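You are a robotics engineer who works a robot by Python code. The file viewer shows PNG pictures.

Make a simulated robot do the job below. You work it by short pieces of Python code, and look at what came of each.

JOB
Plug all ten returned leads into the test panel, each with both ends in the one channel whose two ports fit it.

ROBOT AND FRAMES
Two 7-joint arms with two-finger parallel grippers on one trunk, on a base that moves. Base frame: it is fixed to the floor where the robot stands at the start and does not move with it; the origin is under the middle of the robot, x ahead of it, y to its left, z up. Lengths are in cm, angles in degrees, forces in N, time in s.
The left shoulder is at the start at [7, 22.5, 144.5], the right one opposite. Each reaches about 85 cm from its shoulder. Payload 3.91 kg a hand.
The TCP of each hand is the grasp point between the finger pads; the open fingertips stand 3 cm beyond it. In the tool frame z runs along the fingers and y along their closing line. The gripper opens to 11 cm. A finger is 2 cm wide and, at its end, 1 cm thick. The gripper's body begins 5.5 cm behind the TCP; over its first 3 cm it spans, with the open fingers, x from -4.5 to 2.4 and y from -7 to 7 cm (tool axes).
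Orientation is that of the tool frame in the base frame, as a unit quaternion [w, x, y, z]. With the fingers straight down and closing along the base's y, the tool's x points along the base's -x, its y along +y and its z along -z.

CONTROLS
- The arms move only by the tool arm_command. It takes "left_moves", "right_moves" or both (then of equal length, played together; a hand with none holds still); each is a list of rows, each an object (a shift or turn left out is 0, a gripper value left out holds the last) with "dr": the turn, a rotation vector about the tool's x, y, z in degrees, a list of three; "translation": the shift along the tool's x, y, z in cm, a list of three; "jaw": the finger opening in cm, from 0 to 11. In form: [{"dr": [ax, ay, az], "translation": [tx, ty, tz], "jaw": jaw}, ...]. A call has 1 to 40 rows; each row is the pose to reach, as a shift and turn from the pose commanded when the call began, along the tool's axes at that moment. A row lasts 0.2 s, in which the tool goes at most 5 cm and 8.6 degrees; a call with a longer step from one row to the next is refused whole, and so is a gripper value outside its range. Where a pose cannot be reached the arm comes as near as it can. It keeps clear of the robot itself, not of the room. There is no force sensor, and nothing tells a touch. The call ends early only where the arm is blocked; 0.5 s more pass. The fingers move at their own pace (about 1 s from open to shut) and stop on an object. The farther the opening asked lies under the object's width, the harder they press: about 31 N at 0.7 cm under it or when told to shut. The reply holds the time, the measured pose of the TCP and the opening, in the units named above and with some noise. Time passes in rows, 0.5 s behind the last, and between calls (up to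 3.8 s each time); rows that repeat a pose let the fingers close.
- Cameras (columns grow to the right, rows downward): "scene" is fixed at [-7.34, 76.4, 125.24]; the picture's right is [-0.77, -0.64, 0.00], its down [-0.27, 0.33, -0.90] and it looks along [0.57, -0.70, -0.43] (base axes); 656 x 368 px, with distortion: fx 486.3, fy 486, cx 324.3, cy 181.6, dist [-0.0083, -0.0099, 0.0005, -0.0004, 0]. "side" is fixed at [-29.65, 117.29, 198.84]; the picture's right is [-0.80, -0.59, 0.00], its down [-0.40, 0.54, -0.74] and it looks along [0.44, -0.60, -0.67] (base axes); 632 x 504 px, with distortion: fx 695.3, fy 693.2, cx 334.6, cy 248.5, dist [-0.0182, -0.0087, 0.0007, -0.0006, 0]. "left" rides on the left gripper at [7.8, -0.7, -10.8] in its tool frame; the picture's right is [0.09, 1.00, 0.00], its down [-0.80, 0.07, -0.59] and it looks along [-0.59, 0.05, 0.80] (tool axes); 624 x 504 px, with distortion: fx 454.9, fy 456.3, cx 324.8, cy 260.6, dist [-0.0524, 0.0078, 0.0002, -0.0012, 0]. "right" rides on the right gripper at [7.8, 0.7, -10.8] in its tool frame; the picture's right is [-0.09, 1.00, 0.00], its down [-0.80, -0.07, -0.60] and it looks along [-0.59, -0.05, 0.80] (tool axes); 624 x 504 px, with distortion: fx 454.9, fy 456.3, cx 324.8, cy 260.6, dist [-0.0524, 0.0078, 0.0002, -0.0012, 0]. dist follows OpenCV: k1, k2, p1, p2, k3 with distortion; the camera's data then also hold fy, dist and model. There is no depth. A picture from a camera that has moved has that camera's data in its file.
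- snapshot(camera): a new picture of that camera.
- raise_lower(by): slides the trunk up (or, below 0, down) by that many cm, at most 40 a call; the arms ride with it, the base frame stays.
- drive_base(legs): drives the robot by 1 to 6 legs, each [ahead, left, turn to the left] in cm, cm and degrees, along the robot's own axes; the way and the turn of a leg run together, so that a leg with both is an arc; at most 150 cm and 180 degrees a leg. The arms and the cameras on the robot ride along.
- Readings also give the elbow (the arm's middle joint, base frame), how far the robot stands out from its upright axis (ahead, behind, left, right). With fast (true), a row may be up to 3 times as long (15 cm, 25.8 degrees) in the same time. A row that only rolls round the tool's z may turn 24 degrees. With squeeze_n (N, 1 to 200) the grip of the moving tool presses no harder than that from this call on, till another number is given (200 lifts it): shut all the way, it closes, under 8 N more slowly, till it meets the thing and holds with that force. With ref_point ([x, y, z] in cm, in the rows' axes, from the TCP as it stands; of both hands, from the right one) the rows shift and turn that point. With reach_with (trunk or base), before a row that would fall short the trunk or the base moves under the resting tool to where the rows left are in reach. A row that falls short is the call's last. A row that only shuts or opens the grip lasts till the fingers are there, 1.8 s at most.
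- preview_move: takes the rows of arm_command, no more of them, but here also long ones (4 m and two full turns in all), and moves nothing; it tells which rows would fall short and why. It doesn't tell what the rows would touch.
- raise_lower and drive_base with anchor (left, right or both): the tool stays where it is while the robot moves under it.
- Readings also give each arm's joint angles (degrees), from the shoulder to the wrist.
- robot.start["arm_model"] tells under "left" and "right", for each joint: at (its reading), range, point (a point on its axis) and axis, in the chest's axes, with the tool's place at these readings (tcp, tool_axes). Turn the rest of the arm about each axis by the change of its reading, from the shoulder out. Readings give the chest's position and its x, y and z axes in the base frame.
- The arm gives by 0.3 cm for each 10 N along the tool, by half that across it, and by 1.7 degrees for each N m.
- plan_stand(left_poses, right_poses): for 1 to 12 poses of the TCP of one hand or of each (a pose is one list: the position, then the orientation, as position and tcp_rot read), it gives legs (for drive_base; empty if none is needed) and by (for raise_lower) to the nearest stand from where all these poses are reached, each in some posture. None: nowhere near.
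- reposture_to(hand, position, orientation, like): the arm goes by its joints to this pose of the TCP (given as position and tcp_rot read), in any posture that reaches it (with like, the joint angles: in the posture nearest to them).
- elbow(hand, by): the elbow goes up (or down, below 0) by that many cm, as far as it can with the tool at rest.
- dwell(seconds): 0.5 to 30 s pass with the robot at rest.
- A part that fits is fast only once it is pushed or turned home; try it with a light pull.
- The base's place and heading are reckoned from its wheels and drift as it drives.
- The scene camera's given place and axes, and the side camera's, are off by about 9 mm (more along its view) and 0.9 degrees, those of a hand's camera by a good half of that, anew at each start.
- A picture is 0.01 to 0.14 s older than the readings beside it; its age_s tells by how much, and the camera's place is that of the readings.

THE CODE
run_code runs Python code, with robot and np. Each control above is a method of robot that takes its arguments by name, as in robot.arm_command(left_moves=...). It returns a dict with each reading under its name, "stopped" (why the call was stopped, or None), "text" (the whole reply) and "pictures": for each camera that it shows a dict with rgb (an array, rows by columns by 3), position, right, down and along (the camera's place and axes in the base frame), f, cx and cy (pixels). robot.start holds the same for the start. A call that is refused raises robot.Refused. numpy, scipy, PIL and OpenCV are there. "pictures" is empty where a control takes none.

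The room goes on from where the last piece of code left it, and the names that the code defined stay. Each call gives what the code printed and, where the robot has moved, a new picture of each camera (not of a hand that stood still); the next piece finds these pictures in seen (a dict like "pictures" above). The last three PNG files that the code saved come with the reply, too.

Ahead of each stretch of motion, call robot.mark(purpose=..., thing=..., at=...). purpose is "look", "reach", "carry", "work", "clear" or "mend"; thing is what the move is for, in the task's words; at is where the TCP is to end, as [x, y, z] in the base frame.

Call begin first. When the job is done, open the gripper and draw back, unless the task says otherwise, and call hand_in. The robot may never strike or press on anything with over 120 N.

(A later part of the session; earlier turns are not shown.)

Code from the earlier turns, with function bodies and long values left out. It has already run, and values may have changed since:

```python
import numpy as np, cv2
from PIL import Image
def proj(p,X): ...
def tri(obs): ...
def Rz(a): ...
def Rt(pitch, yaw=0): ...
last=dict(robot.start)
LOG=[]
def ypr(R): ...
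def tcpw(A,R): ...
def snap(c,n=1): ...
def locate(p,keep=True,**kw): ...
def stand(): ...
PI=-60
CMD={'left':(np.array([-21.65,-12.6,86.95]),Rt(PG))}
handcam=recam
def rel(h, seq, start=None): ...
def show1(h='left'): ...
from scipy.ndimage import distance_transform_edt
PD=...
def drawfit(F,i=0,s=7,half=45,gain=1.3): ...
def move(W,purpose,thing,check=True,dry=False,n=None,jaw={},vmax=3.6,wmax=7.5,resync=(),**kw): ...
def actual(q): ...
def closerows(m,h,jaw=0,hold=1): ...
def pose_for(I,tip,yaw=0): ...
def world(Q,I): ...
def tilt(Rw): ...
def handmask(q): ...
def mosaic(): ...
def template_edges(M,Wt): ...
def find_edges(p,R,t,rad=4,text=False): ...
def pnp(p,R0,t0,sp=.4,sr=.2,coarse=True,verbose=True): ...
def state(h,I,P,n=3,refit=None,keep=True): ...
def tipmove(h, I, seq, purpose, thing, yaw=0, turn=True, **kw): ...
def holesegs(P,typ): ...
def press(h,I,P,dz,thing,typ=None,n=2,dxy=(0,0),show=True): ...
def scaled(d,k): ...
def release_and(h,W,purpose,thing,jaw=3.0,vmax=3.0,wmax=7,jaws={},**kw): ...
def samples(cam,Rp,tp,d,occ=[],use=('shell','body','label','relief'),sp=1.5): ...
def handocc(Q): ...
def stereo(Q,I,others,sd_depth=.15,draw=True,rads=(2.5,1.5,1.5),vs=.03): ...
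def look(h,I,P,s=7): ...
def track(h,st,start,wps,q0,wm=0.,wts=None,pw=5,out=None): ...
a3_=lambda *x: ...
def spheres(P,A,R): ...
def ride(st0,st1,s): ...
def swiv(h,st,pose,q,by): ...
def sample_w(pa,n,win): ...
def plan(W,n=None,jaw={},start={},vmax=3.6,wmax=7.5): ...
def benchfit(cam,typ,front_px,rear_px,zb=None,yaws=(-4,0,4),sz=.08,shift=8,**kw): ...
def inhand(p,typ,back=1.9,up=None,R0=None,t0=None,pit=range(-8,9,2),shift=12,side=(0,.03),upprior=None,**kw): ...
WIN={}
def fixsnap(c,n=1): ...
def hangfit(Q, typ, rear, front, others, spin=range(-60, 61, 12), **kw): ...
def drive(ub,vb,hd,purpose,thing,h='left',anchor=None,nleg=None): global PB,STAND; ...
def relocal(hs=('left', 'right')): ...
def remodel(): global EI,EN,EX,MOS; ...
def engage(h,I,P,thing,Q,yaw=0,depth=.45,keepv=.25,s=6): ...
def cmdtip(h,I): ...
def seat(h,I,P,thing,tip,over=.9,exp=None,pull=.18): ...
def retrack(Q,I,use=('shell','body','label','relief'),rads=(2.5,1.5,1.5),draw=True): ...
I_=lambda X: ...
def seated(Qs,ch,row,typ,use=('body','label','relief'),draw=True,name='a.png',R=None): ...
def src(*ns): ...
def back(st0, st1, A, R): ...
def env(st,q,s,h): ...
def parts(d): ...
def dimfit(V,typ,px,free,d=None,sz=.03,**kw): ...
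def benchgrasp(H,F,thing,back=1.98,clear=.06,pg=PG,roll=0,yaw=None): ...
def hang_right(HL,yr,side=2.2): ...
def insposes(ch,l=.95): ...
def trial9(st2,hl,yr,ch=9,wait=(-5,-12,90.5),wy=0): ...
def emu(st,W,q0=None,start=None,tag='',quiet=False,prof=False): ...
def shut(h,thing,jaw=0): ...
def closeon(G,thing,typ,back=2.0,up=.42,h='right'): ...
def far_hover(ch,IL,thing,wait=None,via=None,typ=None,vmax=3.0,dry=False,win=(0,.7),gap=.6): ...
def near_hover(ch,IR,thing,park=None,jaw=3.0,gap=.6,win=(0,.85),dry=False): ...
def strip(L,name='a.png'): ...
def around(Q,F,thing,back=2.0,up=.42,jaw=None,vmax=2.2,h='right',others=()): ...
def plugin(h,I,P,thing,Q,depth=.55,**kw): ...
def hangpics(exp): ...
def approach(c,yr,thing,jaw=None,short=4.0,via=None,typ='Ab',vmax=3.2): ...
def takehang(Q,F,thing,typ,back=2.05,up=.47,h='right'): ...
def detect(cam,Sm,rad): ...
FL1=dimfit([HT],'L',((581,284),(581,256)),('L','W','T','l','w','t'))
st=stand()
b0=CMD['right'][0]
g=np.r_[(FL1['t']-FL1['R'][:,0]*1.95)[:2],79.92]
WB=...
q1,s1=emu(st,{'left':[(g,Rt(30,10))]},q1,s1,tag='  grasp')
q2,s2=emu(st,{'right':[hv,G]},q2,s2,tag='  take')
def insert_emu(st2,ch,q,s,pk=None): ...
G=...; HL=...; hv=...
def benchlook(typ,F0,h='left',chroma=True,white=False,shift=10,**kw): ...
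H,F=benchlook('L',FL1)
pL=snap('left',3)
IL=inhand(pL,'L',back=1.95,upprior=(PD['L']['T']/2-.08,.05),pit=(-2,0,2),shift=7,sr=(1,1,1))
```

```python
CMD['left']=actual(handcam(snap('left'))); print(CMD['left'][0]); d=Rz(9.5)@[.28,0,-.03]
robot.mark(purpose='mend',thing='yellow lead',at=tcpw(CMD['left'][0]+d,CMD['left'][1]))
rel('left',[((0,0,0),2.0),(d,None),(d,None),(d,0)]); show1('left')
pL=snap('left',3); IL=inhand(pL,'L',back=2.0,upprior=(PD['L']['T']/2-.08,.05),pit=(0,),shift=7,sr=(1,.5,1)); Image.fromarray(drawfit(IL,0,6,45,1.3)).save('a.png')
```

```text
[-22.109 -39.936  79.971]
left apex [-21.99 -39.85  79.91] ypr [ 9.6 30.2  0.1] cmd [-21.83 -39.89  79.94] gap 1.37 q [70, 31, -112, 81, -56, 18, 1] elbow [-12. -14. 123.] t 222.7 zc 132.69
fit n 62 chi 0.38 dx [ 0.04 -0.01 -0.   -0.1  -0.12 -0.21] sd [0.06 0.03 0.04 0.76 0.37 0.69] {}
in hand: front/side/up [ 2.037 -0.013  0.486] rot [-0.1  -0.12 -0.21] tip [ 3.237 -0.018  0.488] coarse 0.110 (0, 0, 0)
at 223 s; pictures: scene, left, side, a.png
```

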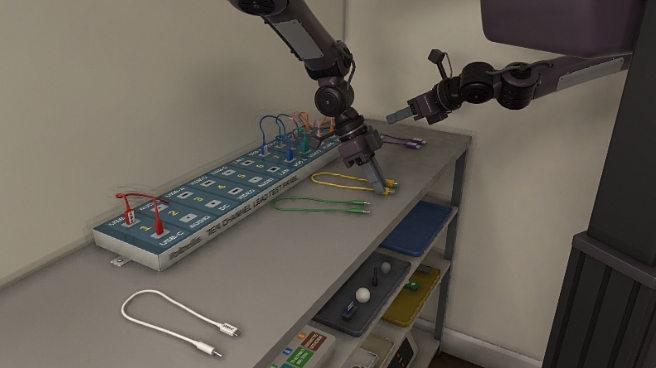

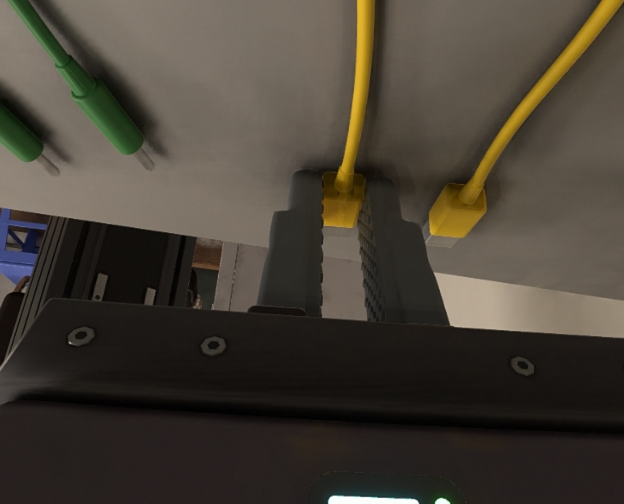

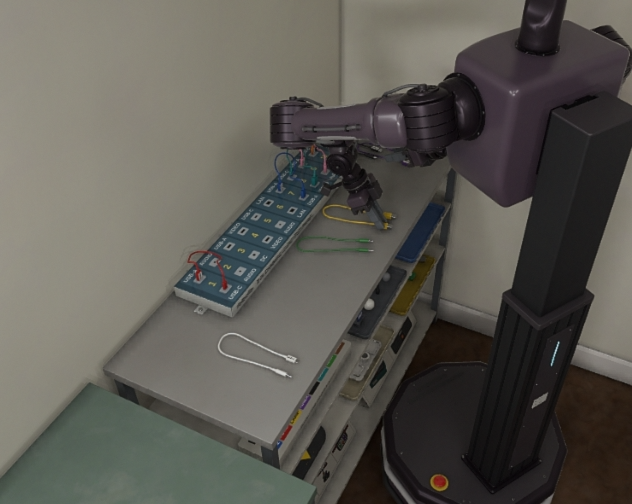

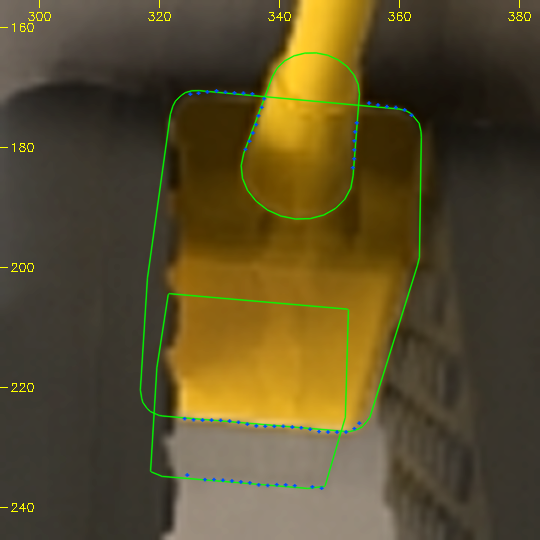

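```python
a=CMD['left'][0]
W={'left':[(a+[0,0,5],Rt(28,10)),([-20.5,-40.5,100],Rt(12,14)),([-18,-40,110.5],Rt(-8,18)),([-14,-39,116.5],Rt(-25,22))]}
emu(stand(),W); move(W,'carry','yellow lead',vmax=2.4,wmax=6)
```

```text
| l err 0.0 m  0 v>-48.1 u<-4.2 q[136, 17, -118, 117, -82, 20, 52] elb[-20, -18, 153] | apart 5.0 at 0.25
left apex [-14.19 -38.86 116.45] ypr [ 22.3 -25.3  -0.2] cmd [-14.  -39.  116.5] gap 1.37 q [144, 13, -124, 120, -74, 25, 56] elbow [-23. -18. 156.] t 226.9 zc 132.41
at 227 s; pictures: scene, left, side
```

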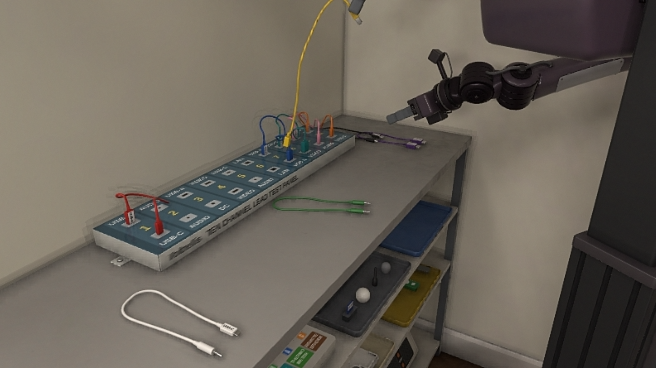

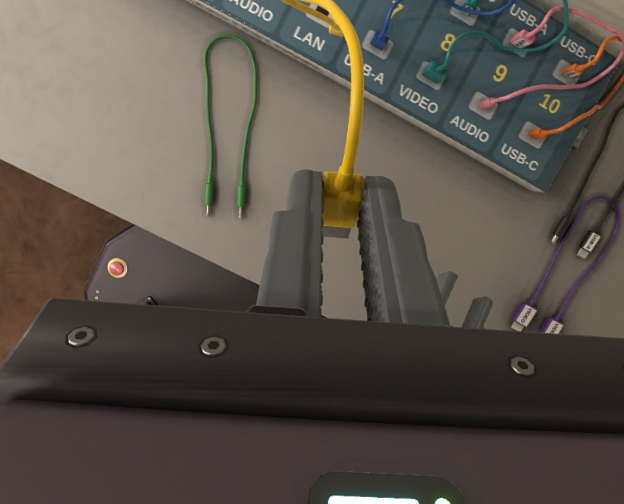

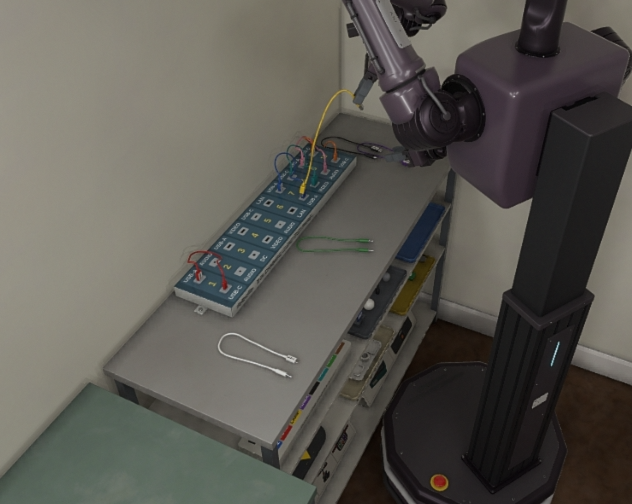

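```python
S1,S2,QL=hangpics(CMD['left'][0]+Rz(22)@[6,-1,-28.3])
```

```text
at 232 s; pictures: a.png
```

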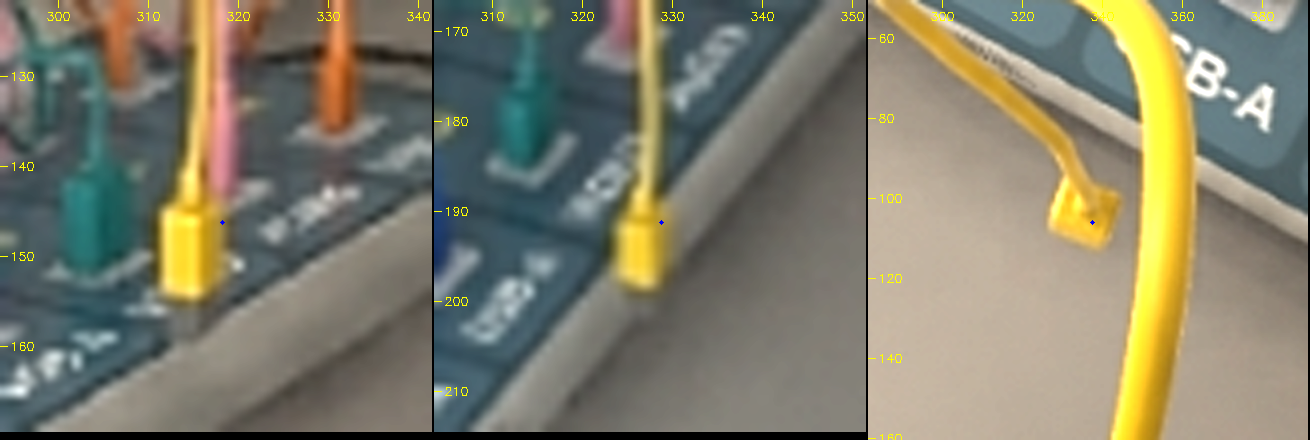

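```python
c,e=tri([(S1,(314.7,149.3)),(S2,(326.4,194))
,(QL,(335.7,103.3))]); print(c,e)
QR,u=approach(c,6,'yellow lead',via=[([-15.5,-43,91],Rt(PI,0))],typ='L')
```

```text
[ -7.613 -37.284  87.452] [array([0.8, 0.3]), array([ 0.1, -0.2]), array([-0.1, -2.4])]
 | r err 0.0 m 23 v>-77.8 u<-10.8 q[27, 15, -85, 92, 23, -39, -145] elb[-57, -63, 106] | apart 10.6 at 1.00
right apex [-10.96 -37.85  89.33] ypr [  6.4 -58.7  -0.6] cmd [-11.14 -37.65  89.3 ] gap 3.2 q [25, 15, -83, 92, 23, -39, -147] elbow [-58. -62. 106.] t 234.1 zc 132.28
[[314.8 118.9]
 [319.4 152.2]]
at 234 s; pictures: scene, right, side, a.png
```

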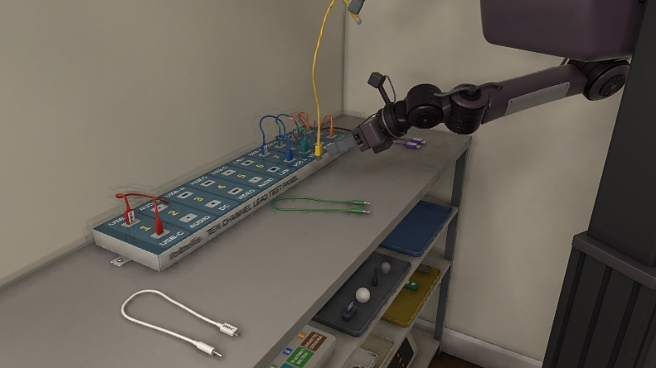

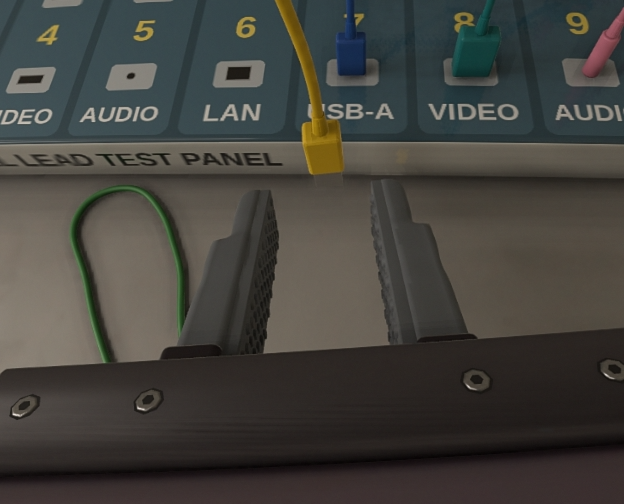

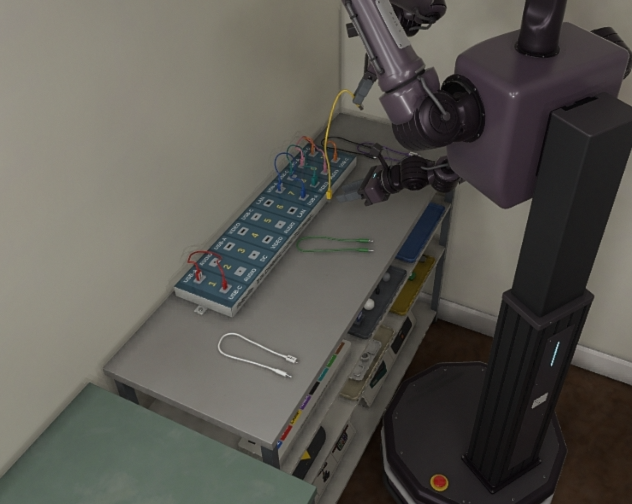

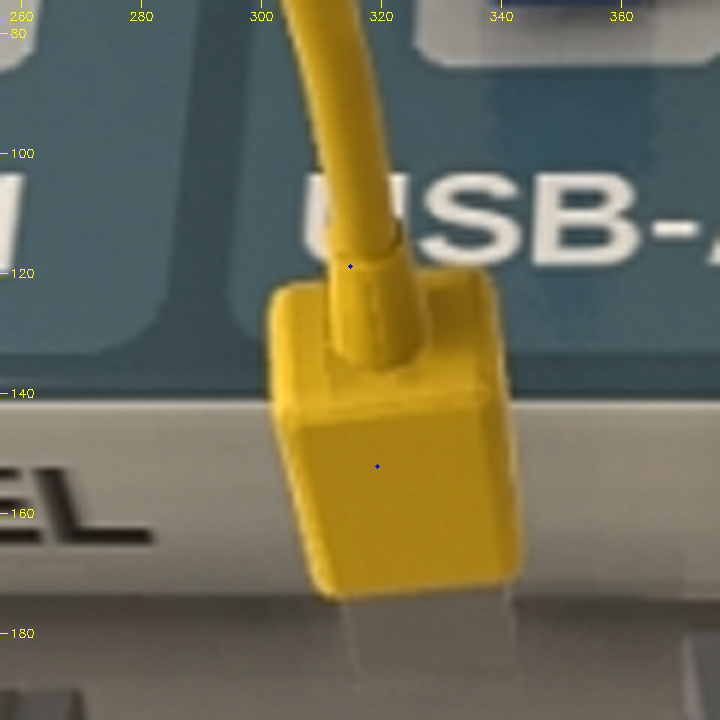

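```python
def colourpx(q,u,ref,rad):
    # middle of the thick blob of that hue near u
    im=q['rgb'].astype(float); ch=(im-im.mean(2,keepdims=True))/(im.mean(2,keepdims=True)+20); r=np.array(ref,float); r=(r-r.mean())/(r.mean()+20)
    m=(ch@r/np.linalg.norm(r)>.5*np.linalg.norm(r))&((ch@r)/np.linalg.norm(r)/(np.linalg.norm(ch,axis=2)+1e-6)>.9); D=distance_transform_edt(m)
    Y,X=np.mgrid[:m.shape[0],:m.shape[1]]; D=D*(np.hypot(X-u[0],Y-u[1])<rad); w=(D>.65*D.max())*D; return np.array([(X*w).sum(),(Y*w).sum()])/w.sum()
def hangnow(c,typ,ref,spin=range(-24,25,8),chroma=True,**kw):
    QR=locate(snap('right',3),verbose=False) or handcam(snap('right',3)); S1=fixsnap('scene',2); QL=locate(snap('left',2),verbose=False); QR['chroma']=chroma
    ur=colourpx(QR,proj(QR,[c])[0],ref,45); us=colourpx(S1,proj(S1,[c])[0],ref,9); c2,e=tri([(QR,ur),(S1,us)]); L=PD[typ]['L']; u=proj(QR,[c2+[0,0,L/2],c2-[0,0,L/2]]); O=[(S1,us)]
    if QL is not None:
        ul=proj(QL,[c2])[0]; ul2=colourpx(QL,ul,ref,8)
        if np.linalg.norm(ul2-ul)<5: O.append((QL,ul2))
    return QR,hangfit(QR,typ,u[0],u[1],O,spin=spin,**kw)
QR,F=hangnow(c,'L',(200,160,25))
```

```text
fit n 186 chi 0.48 dx [ 0.07  0.05 -0.    2.09 -0.79  1.87] sd [0.08 0.06 0.05 0.73 0.86 0.3 ] {}
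tri [ -8.11 -37.52  87.51] [array([0.4, 0.8]), array([-0. , -0.1]), array([-0.1, -0.3])] coarse 0.122 front [ -8.13 -37.57  86.35] grip ypr [ 10.  -59.2  -3.7]
at 234 s; pictures: a.png
```

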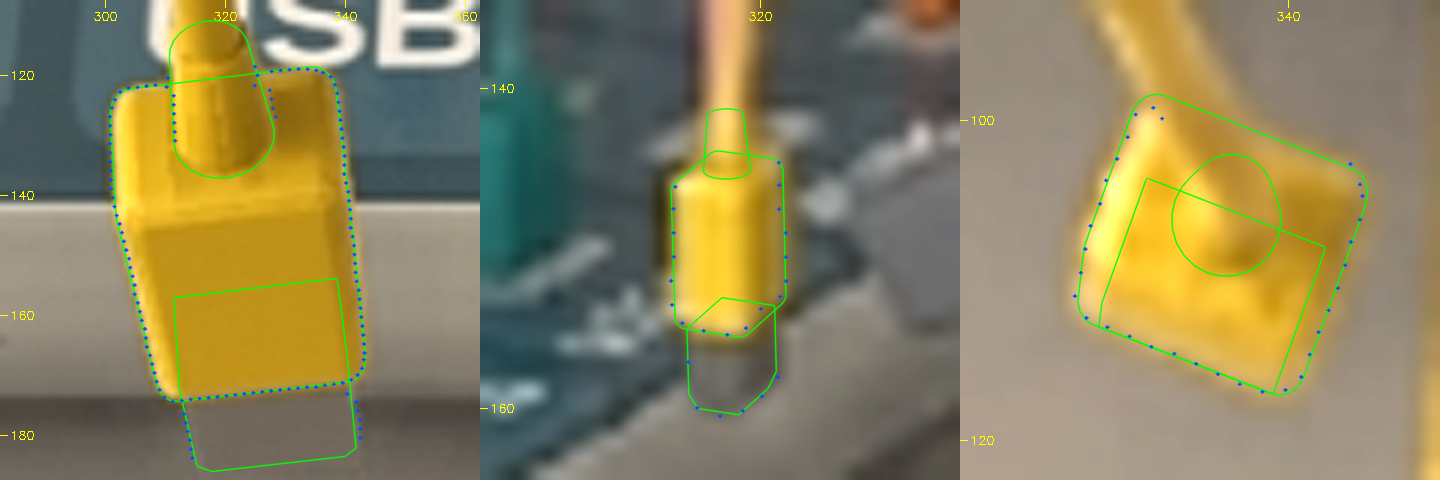

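```python
IR,QR=takehang(QR,F,'yellow lead','L',back=2.02,up=.52)
# can the base shift under the resting hands?
def anch(st0,st1,n=8):
    q={h:last[h+'_joint angles'] for h in CMD}; w={h:(0,99) for h in CMD}
    for k in range(1,n+1):
        s_=np.array(st0)+(np.array(st1)-st0)*k/n
        for h in CMD:
            O=[]; q[h],P_=track(h,s_,CMD[h],[CMD[h]],q[h],.1,pw=15,out=O); w[h]=(max(w[h][0],O[-1][2]),min(w[h][1],O[-1][3]))
    print({h:(np.round(w[h],1).tolist(),q[h].round().astype(int).tolist()) for h in CMD}); return q
SB=(-59,-14,-15,132.4); q=anch(stand(),SB); insert_emu(SB,6,q,dict(CMD))
```

```text
right apex [ -7.71 -37.56  88.44] ypr [  9.6 -59.1  -3.1] cmd [ -7.6  -37.44  88.36] gap 1.34 q [27, 10, -82, 84, 20, -36, -146] elbow [-55. -61. 106.] t 235.9 zc 132.27
expected [2.11 0.03 0.53] pitch 0.0
fit n 77 chi 0.41 dx [ 0.07  0.03 -0.05  0.26  1.06  0.51] sd [0.09 0.01 0.05 0.69 0.6  0.34] {}
in hand: front/side/up [ 2.183 -0.003  0.521] rot [ 0.25 -0.94  0.51] tip [3.383 0.008 0.541] coarse 0.102 (0, -2, 0)
{'left': ([5.4, 0.0], [130, -23, -119, 62, -79, 33, 31]), 'right': ([0.0, 28.2], [24, 44, -71, 99, 15, -29, -130])}
  far 6 | l err 5.0 m  0 v>-47.1 u<7.6 q[66, -19, -138, 30, -38, -41, -11] elb[-26, -11, 120] | r err 0.0 m 41 v>-69.1 u<-5.0 q[26, 49, -65, 96, 10, -27, -121] elb[-54, -61, 114] | apart 3.3 at 1.00
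  near | l err 0.0 m  6 v>-37.3 u<7.2 q[95, 26, -114, 103, -67, -15, -2] elb[-17, 10, 134] | r err 0.0 m 42 v>-67.7 u<0.4 q[30, 23, -73, 76, 20, -32, -130] elb[-47, -51, 108] | apart 3.5 at 0.00
at 236 s; pictures: scene, right, side, b.png
```

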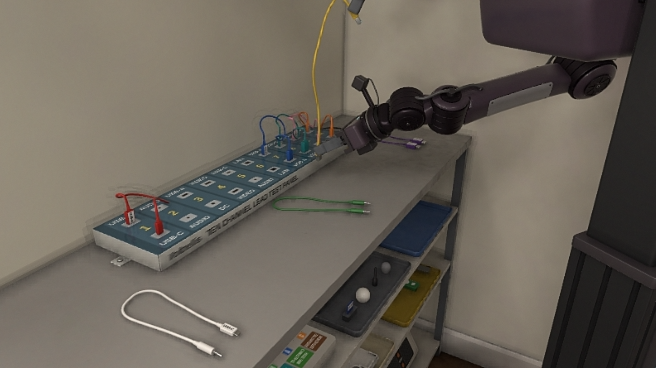

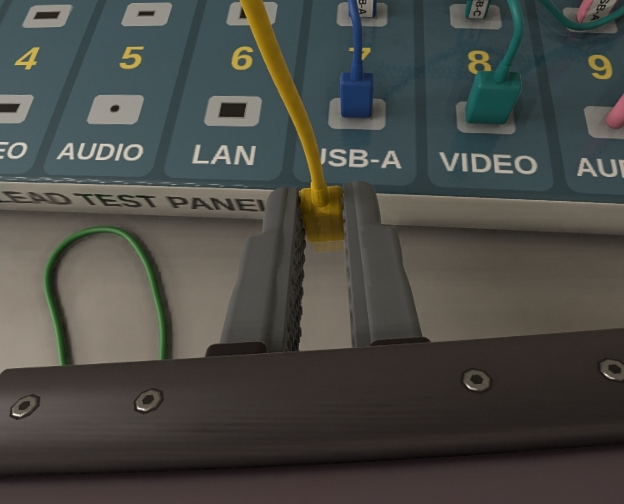

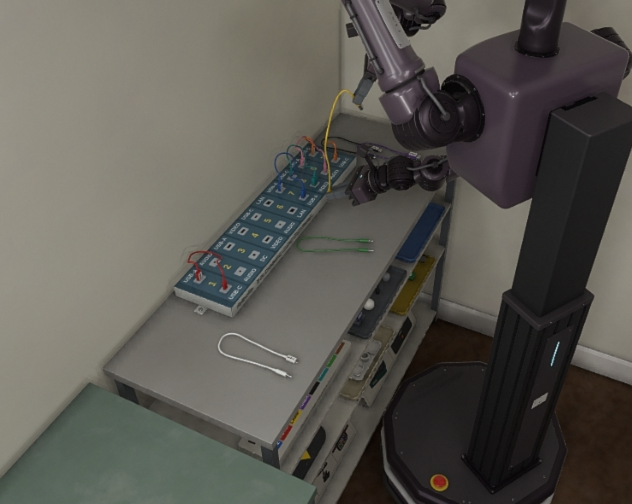

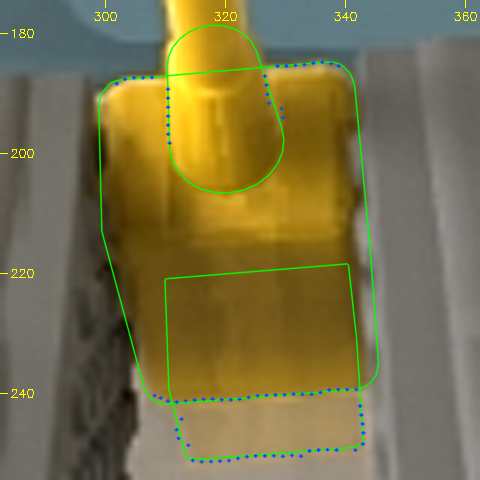

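```python
insert_emu(stand(),6,None,dict(CMD))
far_hover(6,IL,'yellow lead',dry=True,via=[-3,-31,104],win=(0,.6))
O=[]; far,near=insposes(6); track('left',stand(),CMD['left'],[([-3,-31,104],Rt(-54,8)),(np.array(far[0])+[-1.5,0,5],far[1]),far],last['left_joint angles'],.1,pw=15,out=O)
for o in O[::4]: print(o[0].round().astype(int),o[4].round(0),round(o[2],1))
```

```text
far 6 | l err 0.7 m  0 v>-47.5 u<7.6 q[83, 22, -146, 84, -42, -61, 12] elb[-12, -18, 127] | r err 0.0 m 27 v>-72.4 u<-5.0 q[30, 15, -75, 85, 15, -36, -139] elb[-55, -64, 107] | apart 3.0 at 0.80
  near | l err 8.8 m  0 v>-38.2 u<7.2 q[96, 86, -118, 130, -68, -27, -21] elb[-22, 11, 132] | r err 0.0 m  8 v>-70.8 u<0.4 q[31, -15, -85, 48, 23, -30, -136] elb[-47, -50, 108] | apart 3.5 at 0.00
 | l err 0.7 m  0 v>-47.5 u<7.4 q[86, 23, -146, 87, -45, -61, 15] elb[-12, -18, 129] | r err 0.0 m 27 v>-72.4 u<-5.0 q[30, 15, -75, 85, 15, -36, -139] elb[-55, -64, 107] | apart 3.1 at 0.80
rows 15 every row is in reach
[ 144   13 -125  119  -73   23   54] [-14. -39. 116.] 0.0
[ 142   10 -130  126  -73   11   57] [-11. -36. 113.] 0.0
[ 137    7 -137  129  -73   -4   61] [ -8. -33. 110.] 0.0
[ 129    4 -145  128  -74  -18   64] [ -5. -32. 107.] 0.0
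[ 119    7 -147  122  -77  -30   63] [ -3. -31. 104.] 0.7
[ 108   13 -147  114  -78  -43   55] [  0. -31. 100.] 0.4
[ 100   18 -147  106  -72  -53   44] [  3. -32.  96.] 0.0
[  94   21 -147   97  -60  -59   29] [  5. -32.  92.] 0.0
[  87   22 -147   89  -48  -60   18] [  7. -32.  88.] 0.0
at 236 s; pictures: scene, side
```

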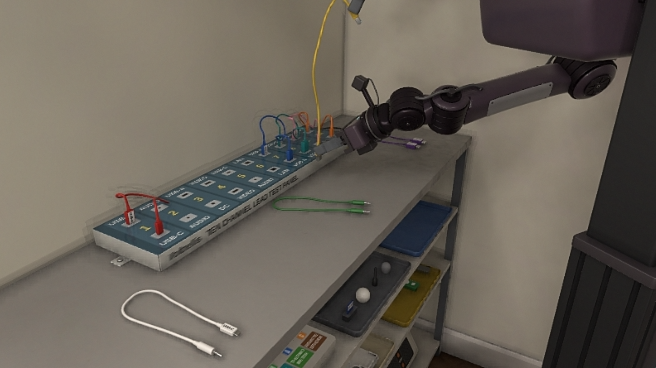

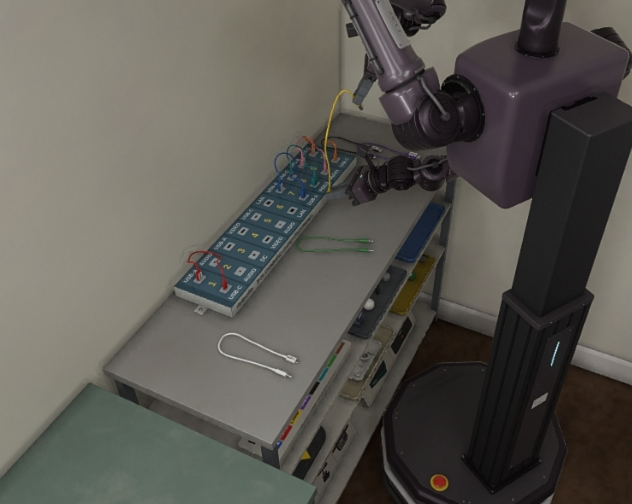

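```python
for SB in ((-59,-16,-22,132.4),(-59,-14,-25,132.4),(-59,-18,-20,132.4),(-59,-20,-16,132.4)):
    print(SB); q=anch(stand(),SB); q3,s3=insert_emu(SB,6,q,dict(CMD))
    gw=np.array([-21.5,9.2,79.9]); q4,s4=emu(SB,{'left':[(gw+[0,0,3.3],Rt(30,0)),(gw,Rt(30,0))],'right':[([-14,-28,92],Rt(PI,20))]},q3,s3,'  white')
    HL=(np.array([-11,-16,116.5]),Rt(-25,-15)); q4,s4=emu(SB,{'left':[(gw+[0,0,5],Rt(29,0)),([-16,5,100],Rt(24,-6)),([-13,-3,110.5],Rt(5,-12)),HL]},q4,s4,'  lift')
    hv,G=hang_right(HL,15); q4,s4=emu(SB,{'right':[hv,G]},q4,s4,'  take'); insert_emu(SB,5,q4,s4)
```

```text
(-59, -16, -22, 132.4)
{'left': ([0.0, 3.5], [136, -19, -124, 79, -72, 35, 42]), 'right': ([0.0, 28.0], [28, 34, -73, 94, 12, -30, -133])}
  far 6 | l err 0.0 m  2 v>-47.5 u<7.6 q[74, -8, -141, 48, -45, -44, 5] elb[-21, -13, 123] | r err 0.0 m 39 v>-68.6 u<-5.0 q[30, 39, -68, 91, 7, -28, -125] elb[-56, -60, 112] | apart 3.3 at 1.00
  near | l err 0.0 m  7 v>-37.4 u<7.2 q[100, 38, -121, 112, -64, -16, 1] elb[-15, 9, 136] | r err 0.0 m 35 v>-67.1 u<0.4 q[33, 12, -76, 69, 18, -30, -132] elb[-48, -50, 108] | apart 3.5 at 0.00
  white | l err 0.0 m 12 v>-21.8 u<-3.2 q[78, 64, -129, 90, -61, 17, -44] elb[-22, 21, 128] | r err 0.0 m 36 v>-66.9 u<0.0 q[29, 39, -81, 108, 12, -31, -136] elb[-56, -60, 111] | apart 7.6 at 0.00
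  lift | l err 1.4 m  0 v>-20.9 u<-0.1 q[142, 45, -123, 133, -71, 5, 1] elb[-24, 15, 150] | apart 15.3 at 1.00
  take | r err 0.0 m 27 v>-66.5 u<-5.7 q[31, 7, -86, 80, 22, -37, -139] elb[-47, -47, 107] | apart 10.2 at 0.90
  far 5 | l err 0.0 m  7 v>-32.5 u<7.6 q[78, 4, -140, 64, -42, -52, 4] elb[-17, -8, 125] | r err 0.0 m 31 v>-65.5 u<-5.0 q[33, 33, -75, 92, 14, -35, -127] elb[-53, -59, 111] | apart 3.3 at 1.00
  near | l err 0.0 m  5 v>-30.9 u<7.2 q[104, 51, -126, 119, -62, -19, -7] elb[-18, 15, 136] | r err 0.0 m 27 v>-65.2 u<0.4 q[34, 4, -83, 64, 23, -34, -130] elb[-45, -46, 108] | apart 3.5 at 0.00
(-59, -14, -25, 132.4)
{'left': ([0.0, 3.1], [135, -20, -125, 77, -72, 36, 42]), 'right': ([0.0, 28.1], [29, 33, -72, 92, 8, -27, -133])}
  far 6 | l err 0.0 m  2 v>-47.5 u<7.6 q[73, -8, -141, 47, -47, -43, 6] elb[-21, -13, 122] | r err 0.0 m 40 v>-66.3 u<-5.0 q[32, 37, -67, 88, 3, -26, -125] elb[-57, -58, 112] | apart 3.3 at 1.00
  near | l err 0.0 m  7 v>-37.5 u<7.2 q[100, 39, -120, 112, -66, -17, 3] elb[-14, 9, 136] | r err 0.0 m 34 v>-64.8 u<0.4 q[34, 11, -76, 66, 15, -28, -132] elb[-49, -48, 108] | apart 3.5 at 0.00
  white | l err 0.0 m 12 v>-21.8 u<-3.2 q[77, 66, -128, 92, -60, 16, -42] elb[-20, 22, 128] | r err 0.0 m 35 v>-65.1 u<0.0 q[30, 38, -80, 107, 7, -28, -135] elb[-58, -58, 111] | apart 7.6 at 0.00
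  lift | l err 1.8 m  0 v>-20.9 u<-0.1 q[143, 44, -123, 134, -71, 6, 4] elb[-22, 15, 150] | apart 15.3 at 1.00
  take | r err 0.0 m 28 v>-64.7 u<-5.7 q[31, 7, -86, 80, 18, -35, -139] elb[-49, -45, 107] | apart 10.2 at 0.90
  far 5 | l err 0.0 m  7 v>-32.9 u<7.6 q[77, 4, -140, 63, -45, -51, 7] elb[-17, -8, 125] | r err 0.0 m 31 v>-63.5 u<-5.0 q[34, 32, -74, 90, 10, -32, -127] elb[-55, -56, 111] | apart 3.3 at 1.00
  near | l err 0.0 m  6 v>-31.2 u<7.2 q[103, 51, -126, 120, -63, -19, -4] elb[-16, 16, 136] | r err 0.0 m 26 v>-63.2 u<0.4 q[35, 3, -82, 62, 20, -32, -130] elb[-47, -44, 108] | apart 3.5 at 0.00
(-59, -18, -20, 132.4)
{'left': ([0.0, 5.1], [137, -18, -122, 83, -71, 33, 43]), 'right': ([0.0, 27.8], [27, 34, -74, 95, 16, -32, -134])}
  far 6 | l err 0.0 m  2 v>-47.5 u<7.6 q[75, -8, -142, 51, -44, -45, 4] elb[-20, -14, 123] | r err 0.0 m 38 v>-70.5 u<-5.0 q[29, 39, -68, 94, 10, -31, -126] elb[-55, -62, 112] | apart 3.3 at 1.00
  near | l err 0.0 m  6 v>-37.3 u<7.2 q[101, 39, -122, 113, -63, -16, -1] elb[-16, 9, 136] | r err 0.0 m 35 v>-69.0 u<0.4 q[32, 12, -77, 69, 21, -32, -132] elb[-47, -51, 108] | apart 3.5 at 0.00
  white | l err 0.0 m 12 v>-21.8 u<-3.2 q[78, 63, -129, 88, -62, 18, -47] elb[-23, 20, 128] | r err 0.0 m 35 v>-68.4 u<0.0 q[29, 38, -83, 109, 16, -33, -137] elb[-55, -61, 111] | apart 7.6 at 0.00
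  lift | l err 1.3 m  0 v>-20.9 u<-0.1 q[143, 46, -123, 134, -71, 5, -3] elb[-25, 15, 149] | apart 15.3 at 1.00
  take | r err 0.0 m 26 v>-67.9 u<-5.7 q[31, 5, -87, 79, 24, -39, -140] elb[-46, -48, 107] | apart 10.2 at 0.90
  far 5 | l err 0.0 m  7 v>-32.2 u<7.6 q[78, 5, -140, 66, -39, -53, 1] elb[-17, -8, 125] | r err 0.0 m 29 v>-67.2 u<-5.0 q[32, 33, -77, 94, 18, -37, -128] elb[-52, -60, 111] | apart 3.3 at 1.00
  near | l err 0.0 m  3 v>-30.9 u<7.2 q[104, 52, -127, 119, -61, -19, -10] elb[-19, 15, 136] | r err 0.0 m 27 v>-66.9 u<0.4 q[34, 4, -84, 64, 26, -36, -130] elb[-44, -47, 108] | apart 3.5 at 0.00
(-59, -20, -16, 132.4)
{'left': ([0.0, 4.5], [137, -18, -120, 84, -70, 32, 42]), 'right': ([0.0, 27.7], [25, 36, -75, 97, 21, -34, -135])}
  far 6 | l err 0.0 m  3 v>-47.6 u<7.6 q[75, -9, -142, 52, -41, -45, 1] elb[-21, -14, 123] | r err 0.0 m 37 v>-72.8 u<-5.0 q[27, 42, -69, 97, 15, -34, -126] elb[-53, -65, 112] | apart 3.3 at 1.00
  near | l err 0.0 m  6 v>-37.3 u<7.2 q[102, 36, -123, 112, -62, -15, -5] elb[-18, 9, 137] | r err 0.0 m 37 v>-71.3 u<0.4 q[31, 14, -77, 71, 25, -35, -132] elb[-45, -53, 107] | apart 3.5 at 0.00
  white | l err 0.0 m 12 v>-21.8 u<-3.2 q[79, 58, -129, 84, -64, 19, -50] elb[-24, 19, 128] | r err 0.0 m 33 v>-70.0 u<0.0 q[28, 38, -84, 110, 22, -36, -139] elb[-52, -63, 111] | apart 7.6 at 0.00
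  lift | l err 0.7 m  0 v>-20.9 u<-0.1 q[141, 46, -122, 133, -70, 5, -6] elb[-27, 15, 149] | apart 15.3 at 1.00
  take | r err 0.0 m 24 v>-69.5 u<-5.7 q[31, 6, -88, 79, 28, -41, -140] elb[-44, -49, 107] | apart 10.2 at 0.90
  far 5 | l err 0.0 m  7 v>-31.6 u<7.6 q[78, 4, -140, 66, -35, -53, -4] elb[-18, -8, 125] | r err 0.0 m 29 v>-69.3 u<-5.0 q[31, 35, -78, 96, 23, -40, -128] elb[-50, -62, 111] | apart 3.3 at 1.00
  near | l err 0.0 m  2 v>-30.9 u<7.2 q[104, 50, -126, 117, -60, -18, -14] elb[-21, 15, 136] | r err 0.0 m 28 v>-69.0 u<0.4 q[34, 5, -84, 65, 29, -39, -130] elb[-43, -49, 108] | apart 3.5 at 0.00
at 236 s; pictures: none, as the robot has not moved
```

```python
drive(-59,-19,-17,'carry','yellow lead',anchor='both',nleg=1); Q=relocal(); show1('left'); show1('right')
far_hover(6,IL,'yellow lead',dry=True,via=[-4,-31,104],win=(0,.6))
```

```text
legs [[-3.9, 8.2, 14.7]] stand [-58.1 -21.4 -20.5 132.3] t 238.3
pnp left n 182+0/182 rms 0.09 dx [ 0.03 -0.22  0.07  0.28 -0.08 -0.  ] sd [0.15 0.16 0.07]
pnp right n 306+469/778 rms 0.25 dx [ 0.08  0.01  0.01  0.05 -0.02  0.  ] sd [0.01 0.01 0.01]
HE L [-0.01 -0.55 -0.5   0.22 -0.1  -0.27] R [ 0.13  0.03  0.09 -0.28 -0.01  0.25] finger [0.951 0.077] dz 0.12 stand [-0.07  0.22  0.36] cost 86.0/382
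stand [-58.  -21.4 -20.6 132.3]
left apex [-13.98 -38.96 116.36] ypr [ 22.5 -25.1  -0.4] cmd [-13.98 -38.96 116.36] gap 1.37 q [139, -10, -119, 95, -72, 29, 48] elbow [-28. -16. 153.] t 238.3 zc 132.4
right apex [ -7.61 -37.55  88.45] ypr [ 10.1 -59.2  -3.6] cmd [ -7.61 -37.55  88.45] gap 1.34 q [24, 30, -74, 96, 20, -35, -141] elbow [-54. -61. 108.] t 238.3 zc 132.4
 | l err 0.0 m  0 v>-47.4 u<7.4 q[81, -2, -144, 66, -48, -49, 13] elb[-17, -15, 126] | r err 0.0 m 33 v>-72.3 u<-5.0 q[26, 36, -68, 96, 14, -34, -131] elb[-54, -64, 110] | apart 3.5 at 1.00
rows 14 every row is in reach
at 238 s; pictures: scene, side
```

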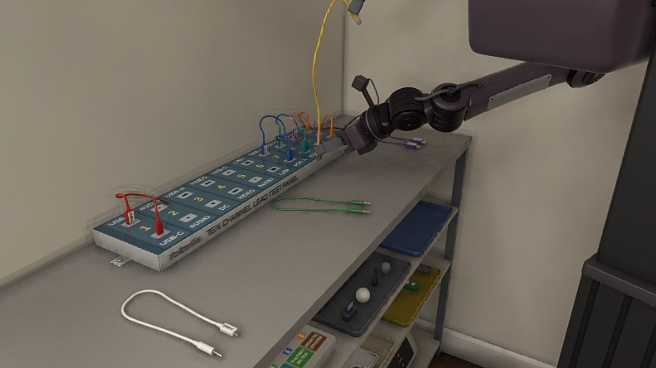

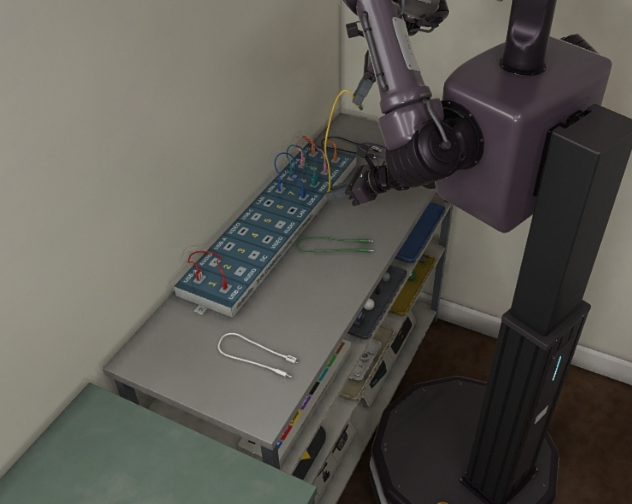

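```python
print([l for l in LOG[-1]['text'].split('\n') if not l.startswith(('left','right','chest'))])
P,QL=far_hover(6,IL,'yellow lead',via=[-4,-31,104],win=(0,.6),vmax=2.8,gap=.75)
```

```text
['t: 238.3', 'trunk travel left (down, up): [-81.9, 12.1]', 'robot x, y, heading: [3.45, 9.49, -10.9]', 'stands out: [54.3, 26.5, 28.7, 43.2]', 'cut short: leg 1']
 | l err 0.0 m  0 v>-47.4 u<7.4 q[82, -2, -144, 66, -48, -48, 13] elb[-17, -15, 127] | r err 0.0 m 33 v>-72.3 u<-5.0 q[26, 36, -68, 96, 14, -34, -131] elb[-54, -64, 110] | apart 3.5 at 1.00
left apex [  7.51 -31.78  87.3 ] ypr [  0.1 -60.1  -0.3] cmd [  7.33 -32.01  87.19] gap 1.37 q [80, 3, -137, 68, -46, -54, 5] elbow [-17. -13. 126.] t 241.8 zc 132.5
right apex [ -4.91 -45.86  90.62] ypr [ -0.1 -60.    0.2] cmd [ -5.  -46.   90.5] gap 1.33 q [26, 36, -68, 96, 14, -34, -132] elbow [-54. -64. 110.] t 241.8 zc 132.5
pnp left n 111+346/458 rms 0.23 dx [-0.08 -0.05 -0.02 -0.01 -0.   -0.1 ] sd [0.03 0.02 0.02]
tip-port [-0.255  0.213  0.818] tilt [ 0.14 -0.02 -0.26]
at 242 s; pictures: scene, right, left, side, a.png
```

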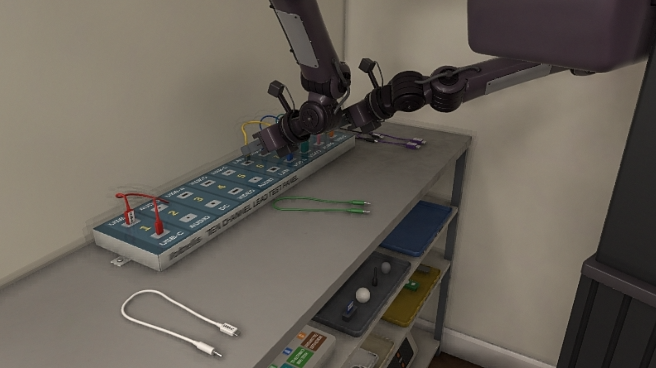

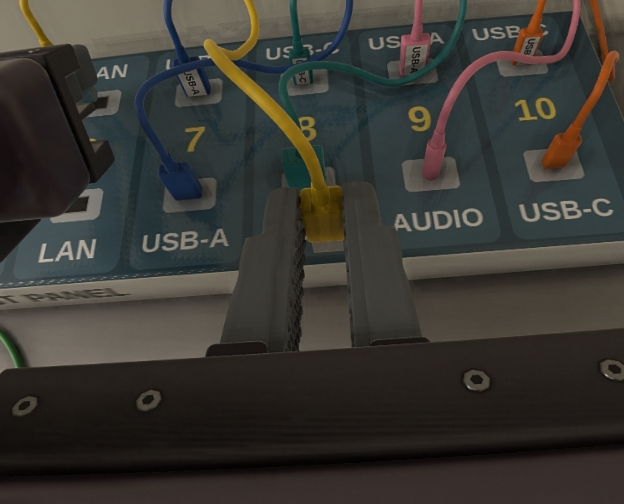

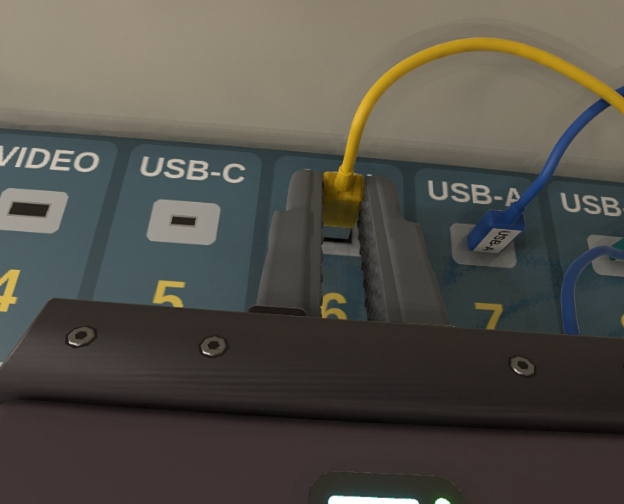

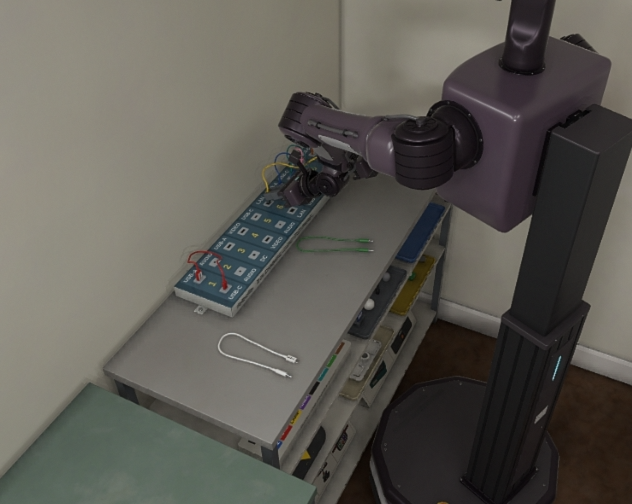

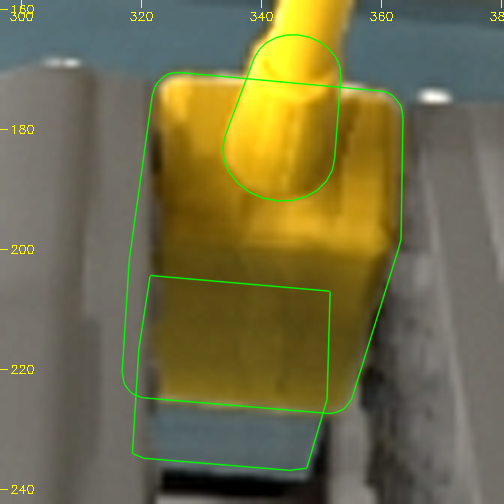

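```python
QL,tip,ok=plugin('left',IL,P,'yellow lead',QL,depth=.6)
```

```text
pnp left n 93+310/405 rms 0.25 dx [ 0.02  0.06  0.   -0.05  0.02 -0.12] sd [0.03 0.02 0.02]
tip-port [-0.029  0.024 -0.451] tilt [ 0.1  -0.22 -0.19]
commanded tip [ 0.    0.02 -0.6 ] short by [-0.03  0.    0.15] gap 1.37 t 243.5
pnp left n 84+298/386 rms 0.26 dx [-0.06 -0.11  0.01 -0.08  0.04 -0.09] sd [0.02 0.02 0.02]
tip-port [-0.017  0.02  -1.089] tilt [ 0.11 -1.04 -0.  ]
commanded tip [ 0.    0.02 -2.  ] short by [-0.02  0.    0.91] gap 1.37 t 244.6
pnp left n 84+297/382 rms 0.26 dx [-0.09 -0.05  0.03 -0.05 -0.   -0.11] sd [0.02 0.02 0.02]
tip-port [-0.029  0.022 -1.085] tilt [ 0.22  0.15 -0.23]
commanded tip [-0.01  0.02 -0.91] short by [-0.02  0.   -0.18] gap 1.37 t 245.4
HOLDS body front above panel 0.11
at 245 s; pictures: scene, left, side, b.png, a.png
```

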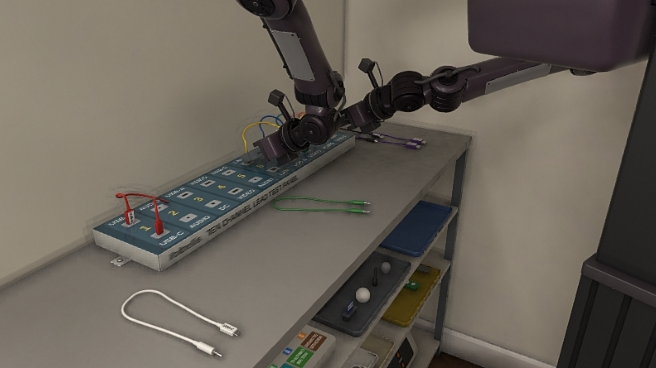

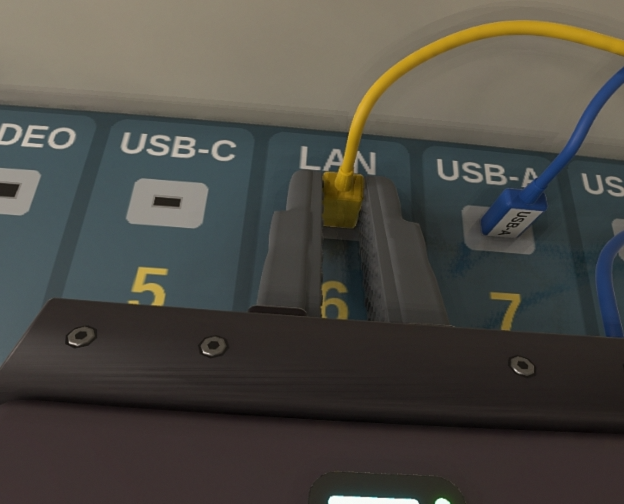

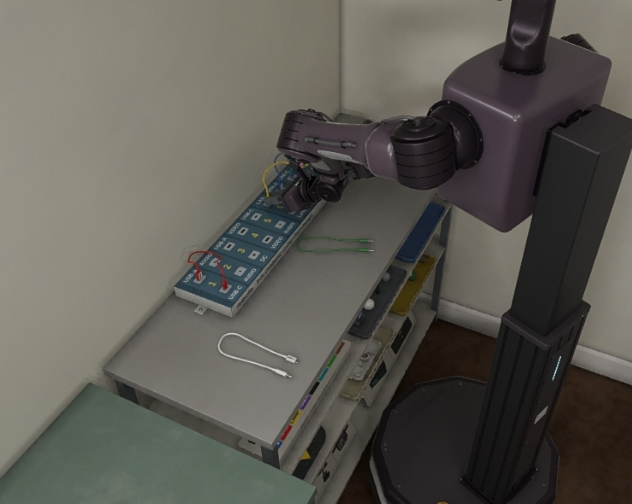

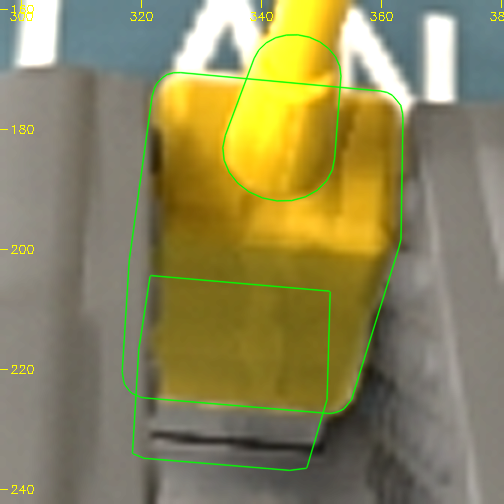

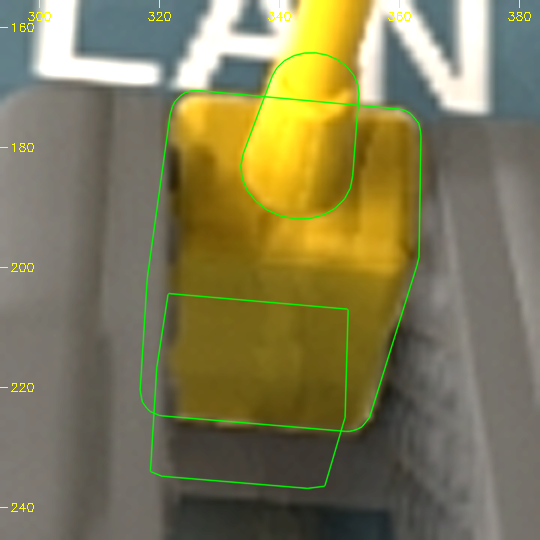

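```python
v=-32; pk=[([-2,v+9,91.5],Rt(-48,-8)),([-10,-9,94],Rt(-8,-8))]
near_hover(6,IR,'yellow lead',park=pk,win=(0,1),dry=True)
```

```text
| r err 0.0 m 33 v>-70.5 u<0.2 q[30, 10, -77, 73, 25, -35, -137] elb[-47, -53, 107] | l err 0.0 m 14 v>-37.6 u<7.2 q[105, 64, -128, 120, -62, -14, -25] elb[-21, 17, 135] | apart 2.8 at 0.00
at 245 s; pictures: none, as the robot has not moved
```

```python
P,QR=near_hover(6,IR,'yellow lead',park=pk,win=(0,1),gap=.7)
```

```text
| r err 0.0 m 33 v>-70.5 u<0.2 q[30, 10, -77, 73, 25, -35, -137] elb[-47, -53, 107] | l err 0.0 m 14 v>-37.6 u<7.2 q[105, 64, -128, 120, -62, -14, -25] elb[-21, 17, 135] | apart 2.8 at 0.00
right apex [  0.2  -31.85  87.41] ypr [ -0.5 -60.9   0.7] cmd [  0.19 -32.02  87.29] gap 1.33 q [30, 10, -77, 74, 26, -35, -138] elbow [-47. -53. 107.] t 249.7 zc 132.51
left apex [-10.3   -9.12  93.92] ypr [-7.8 -7.8 -0.1] cmd [-10.  -9.  94.] gap 3.02 q [100, 66, -122, 121, -65, -15, -25] elbow [-22.  17. 134.] t 249.7 zc 132.51
pnp right n 250+547/816 rms 0.25 dx [ 0.01  0.    0.    0.    0.02 -0.  ] sd [0.01 0.01 0.01]
tip-port [-0.265  0.261  0.793] tilt [-0.11 -0.06 -0.07]
at 250 s; pictures: scene, right, left, side, a.png
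```

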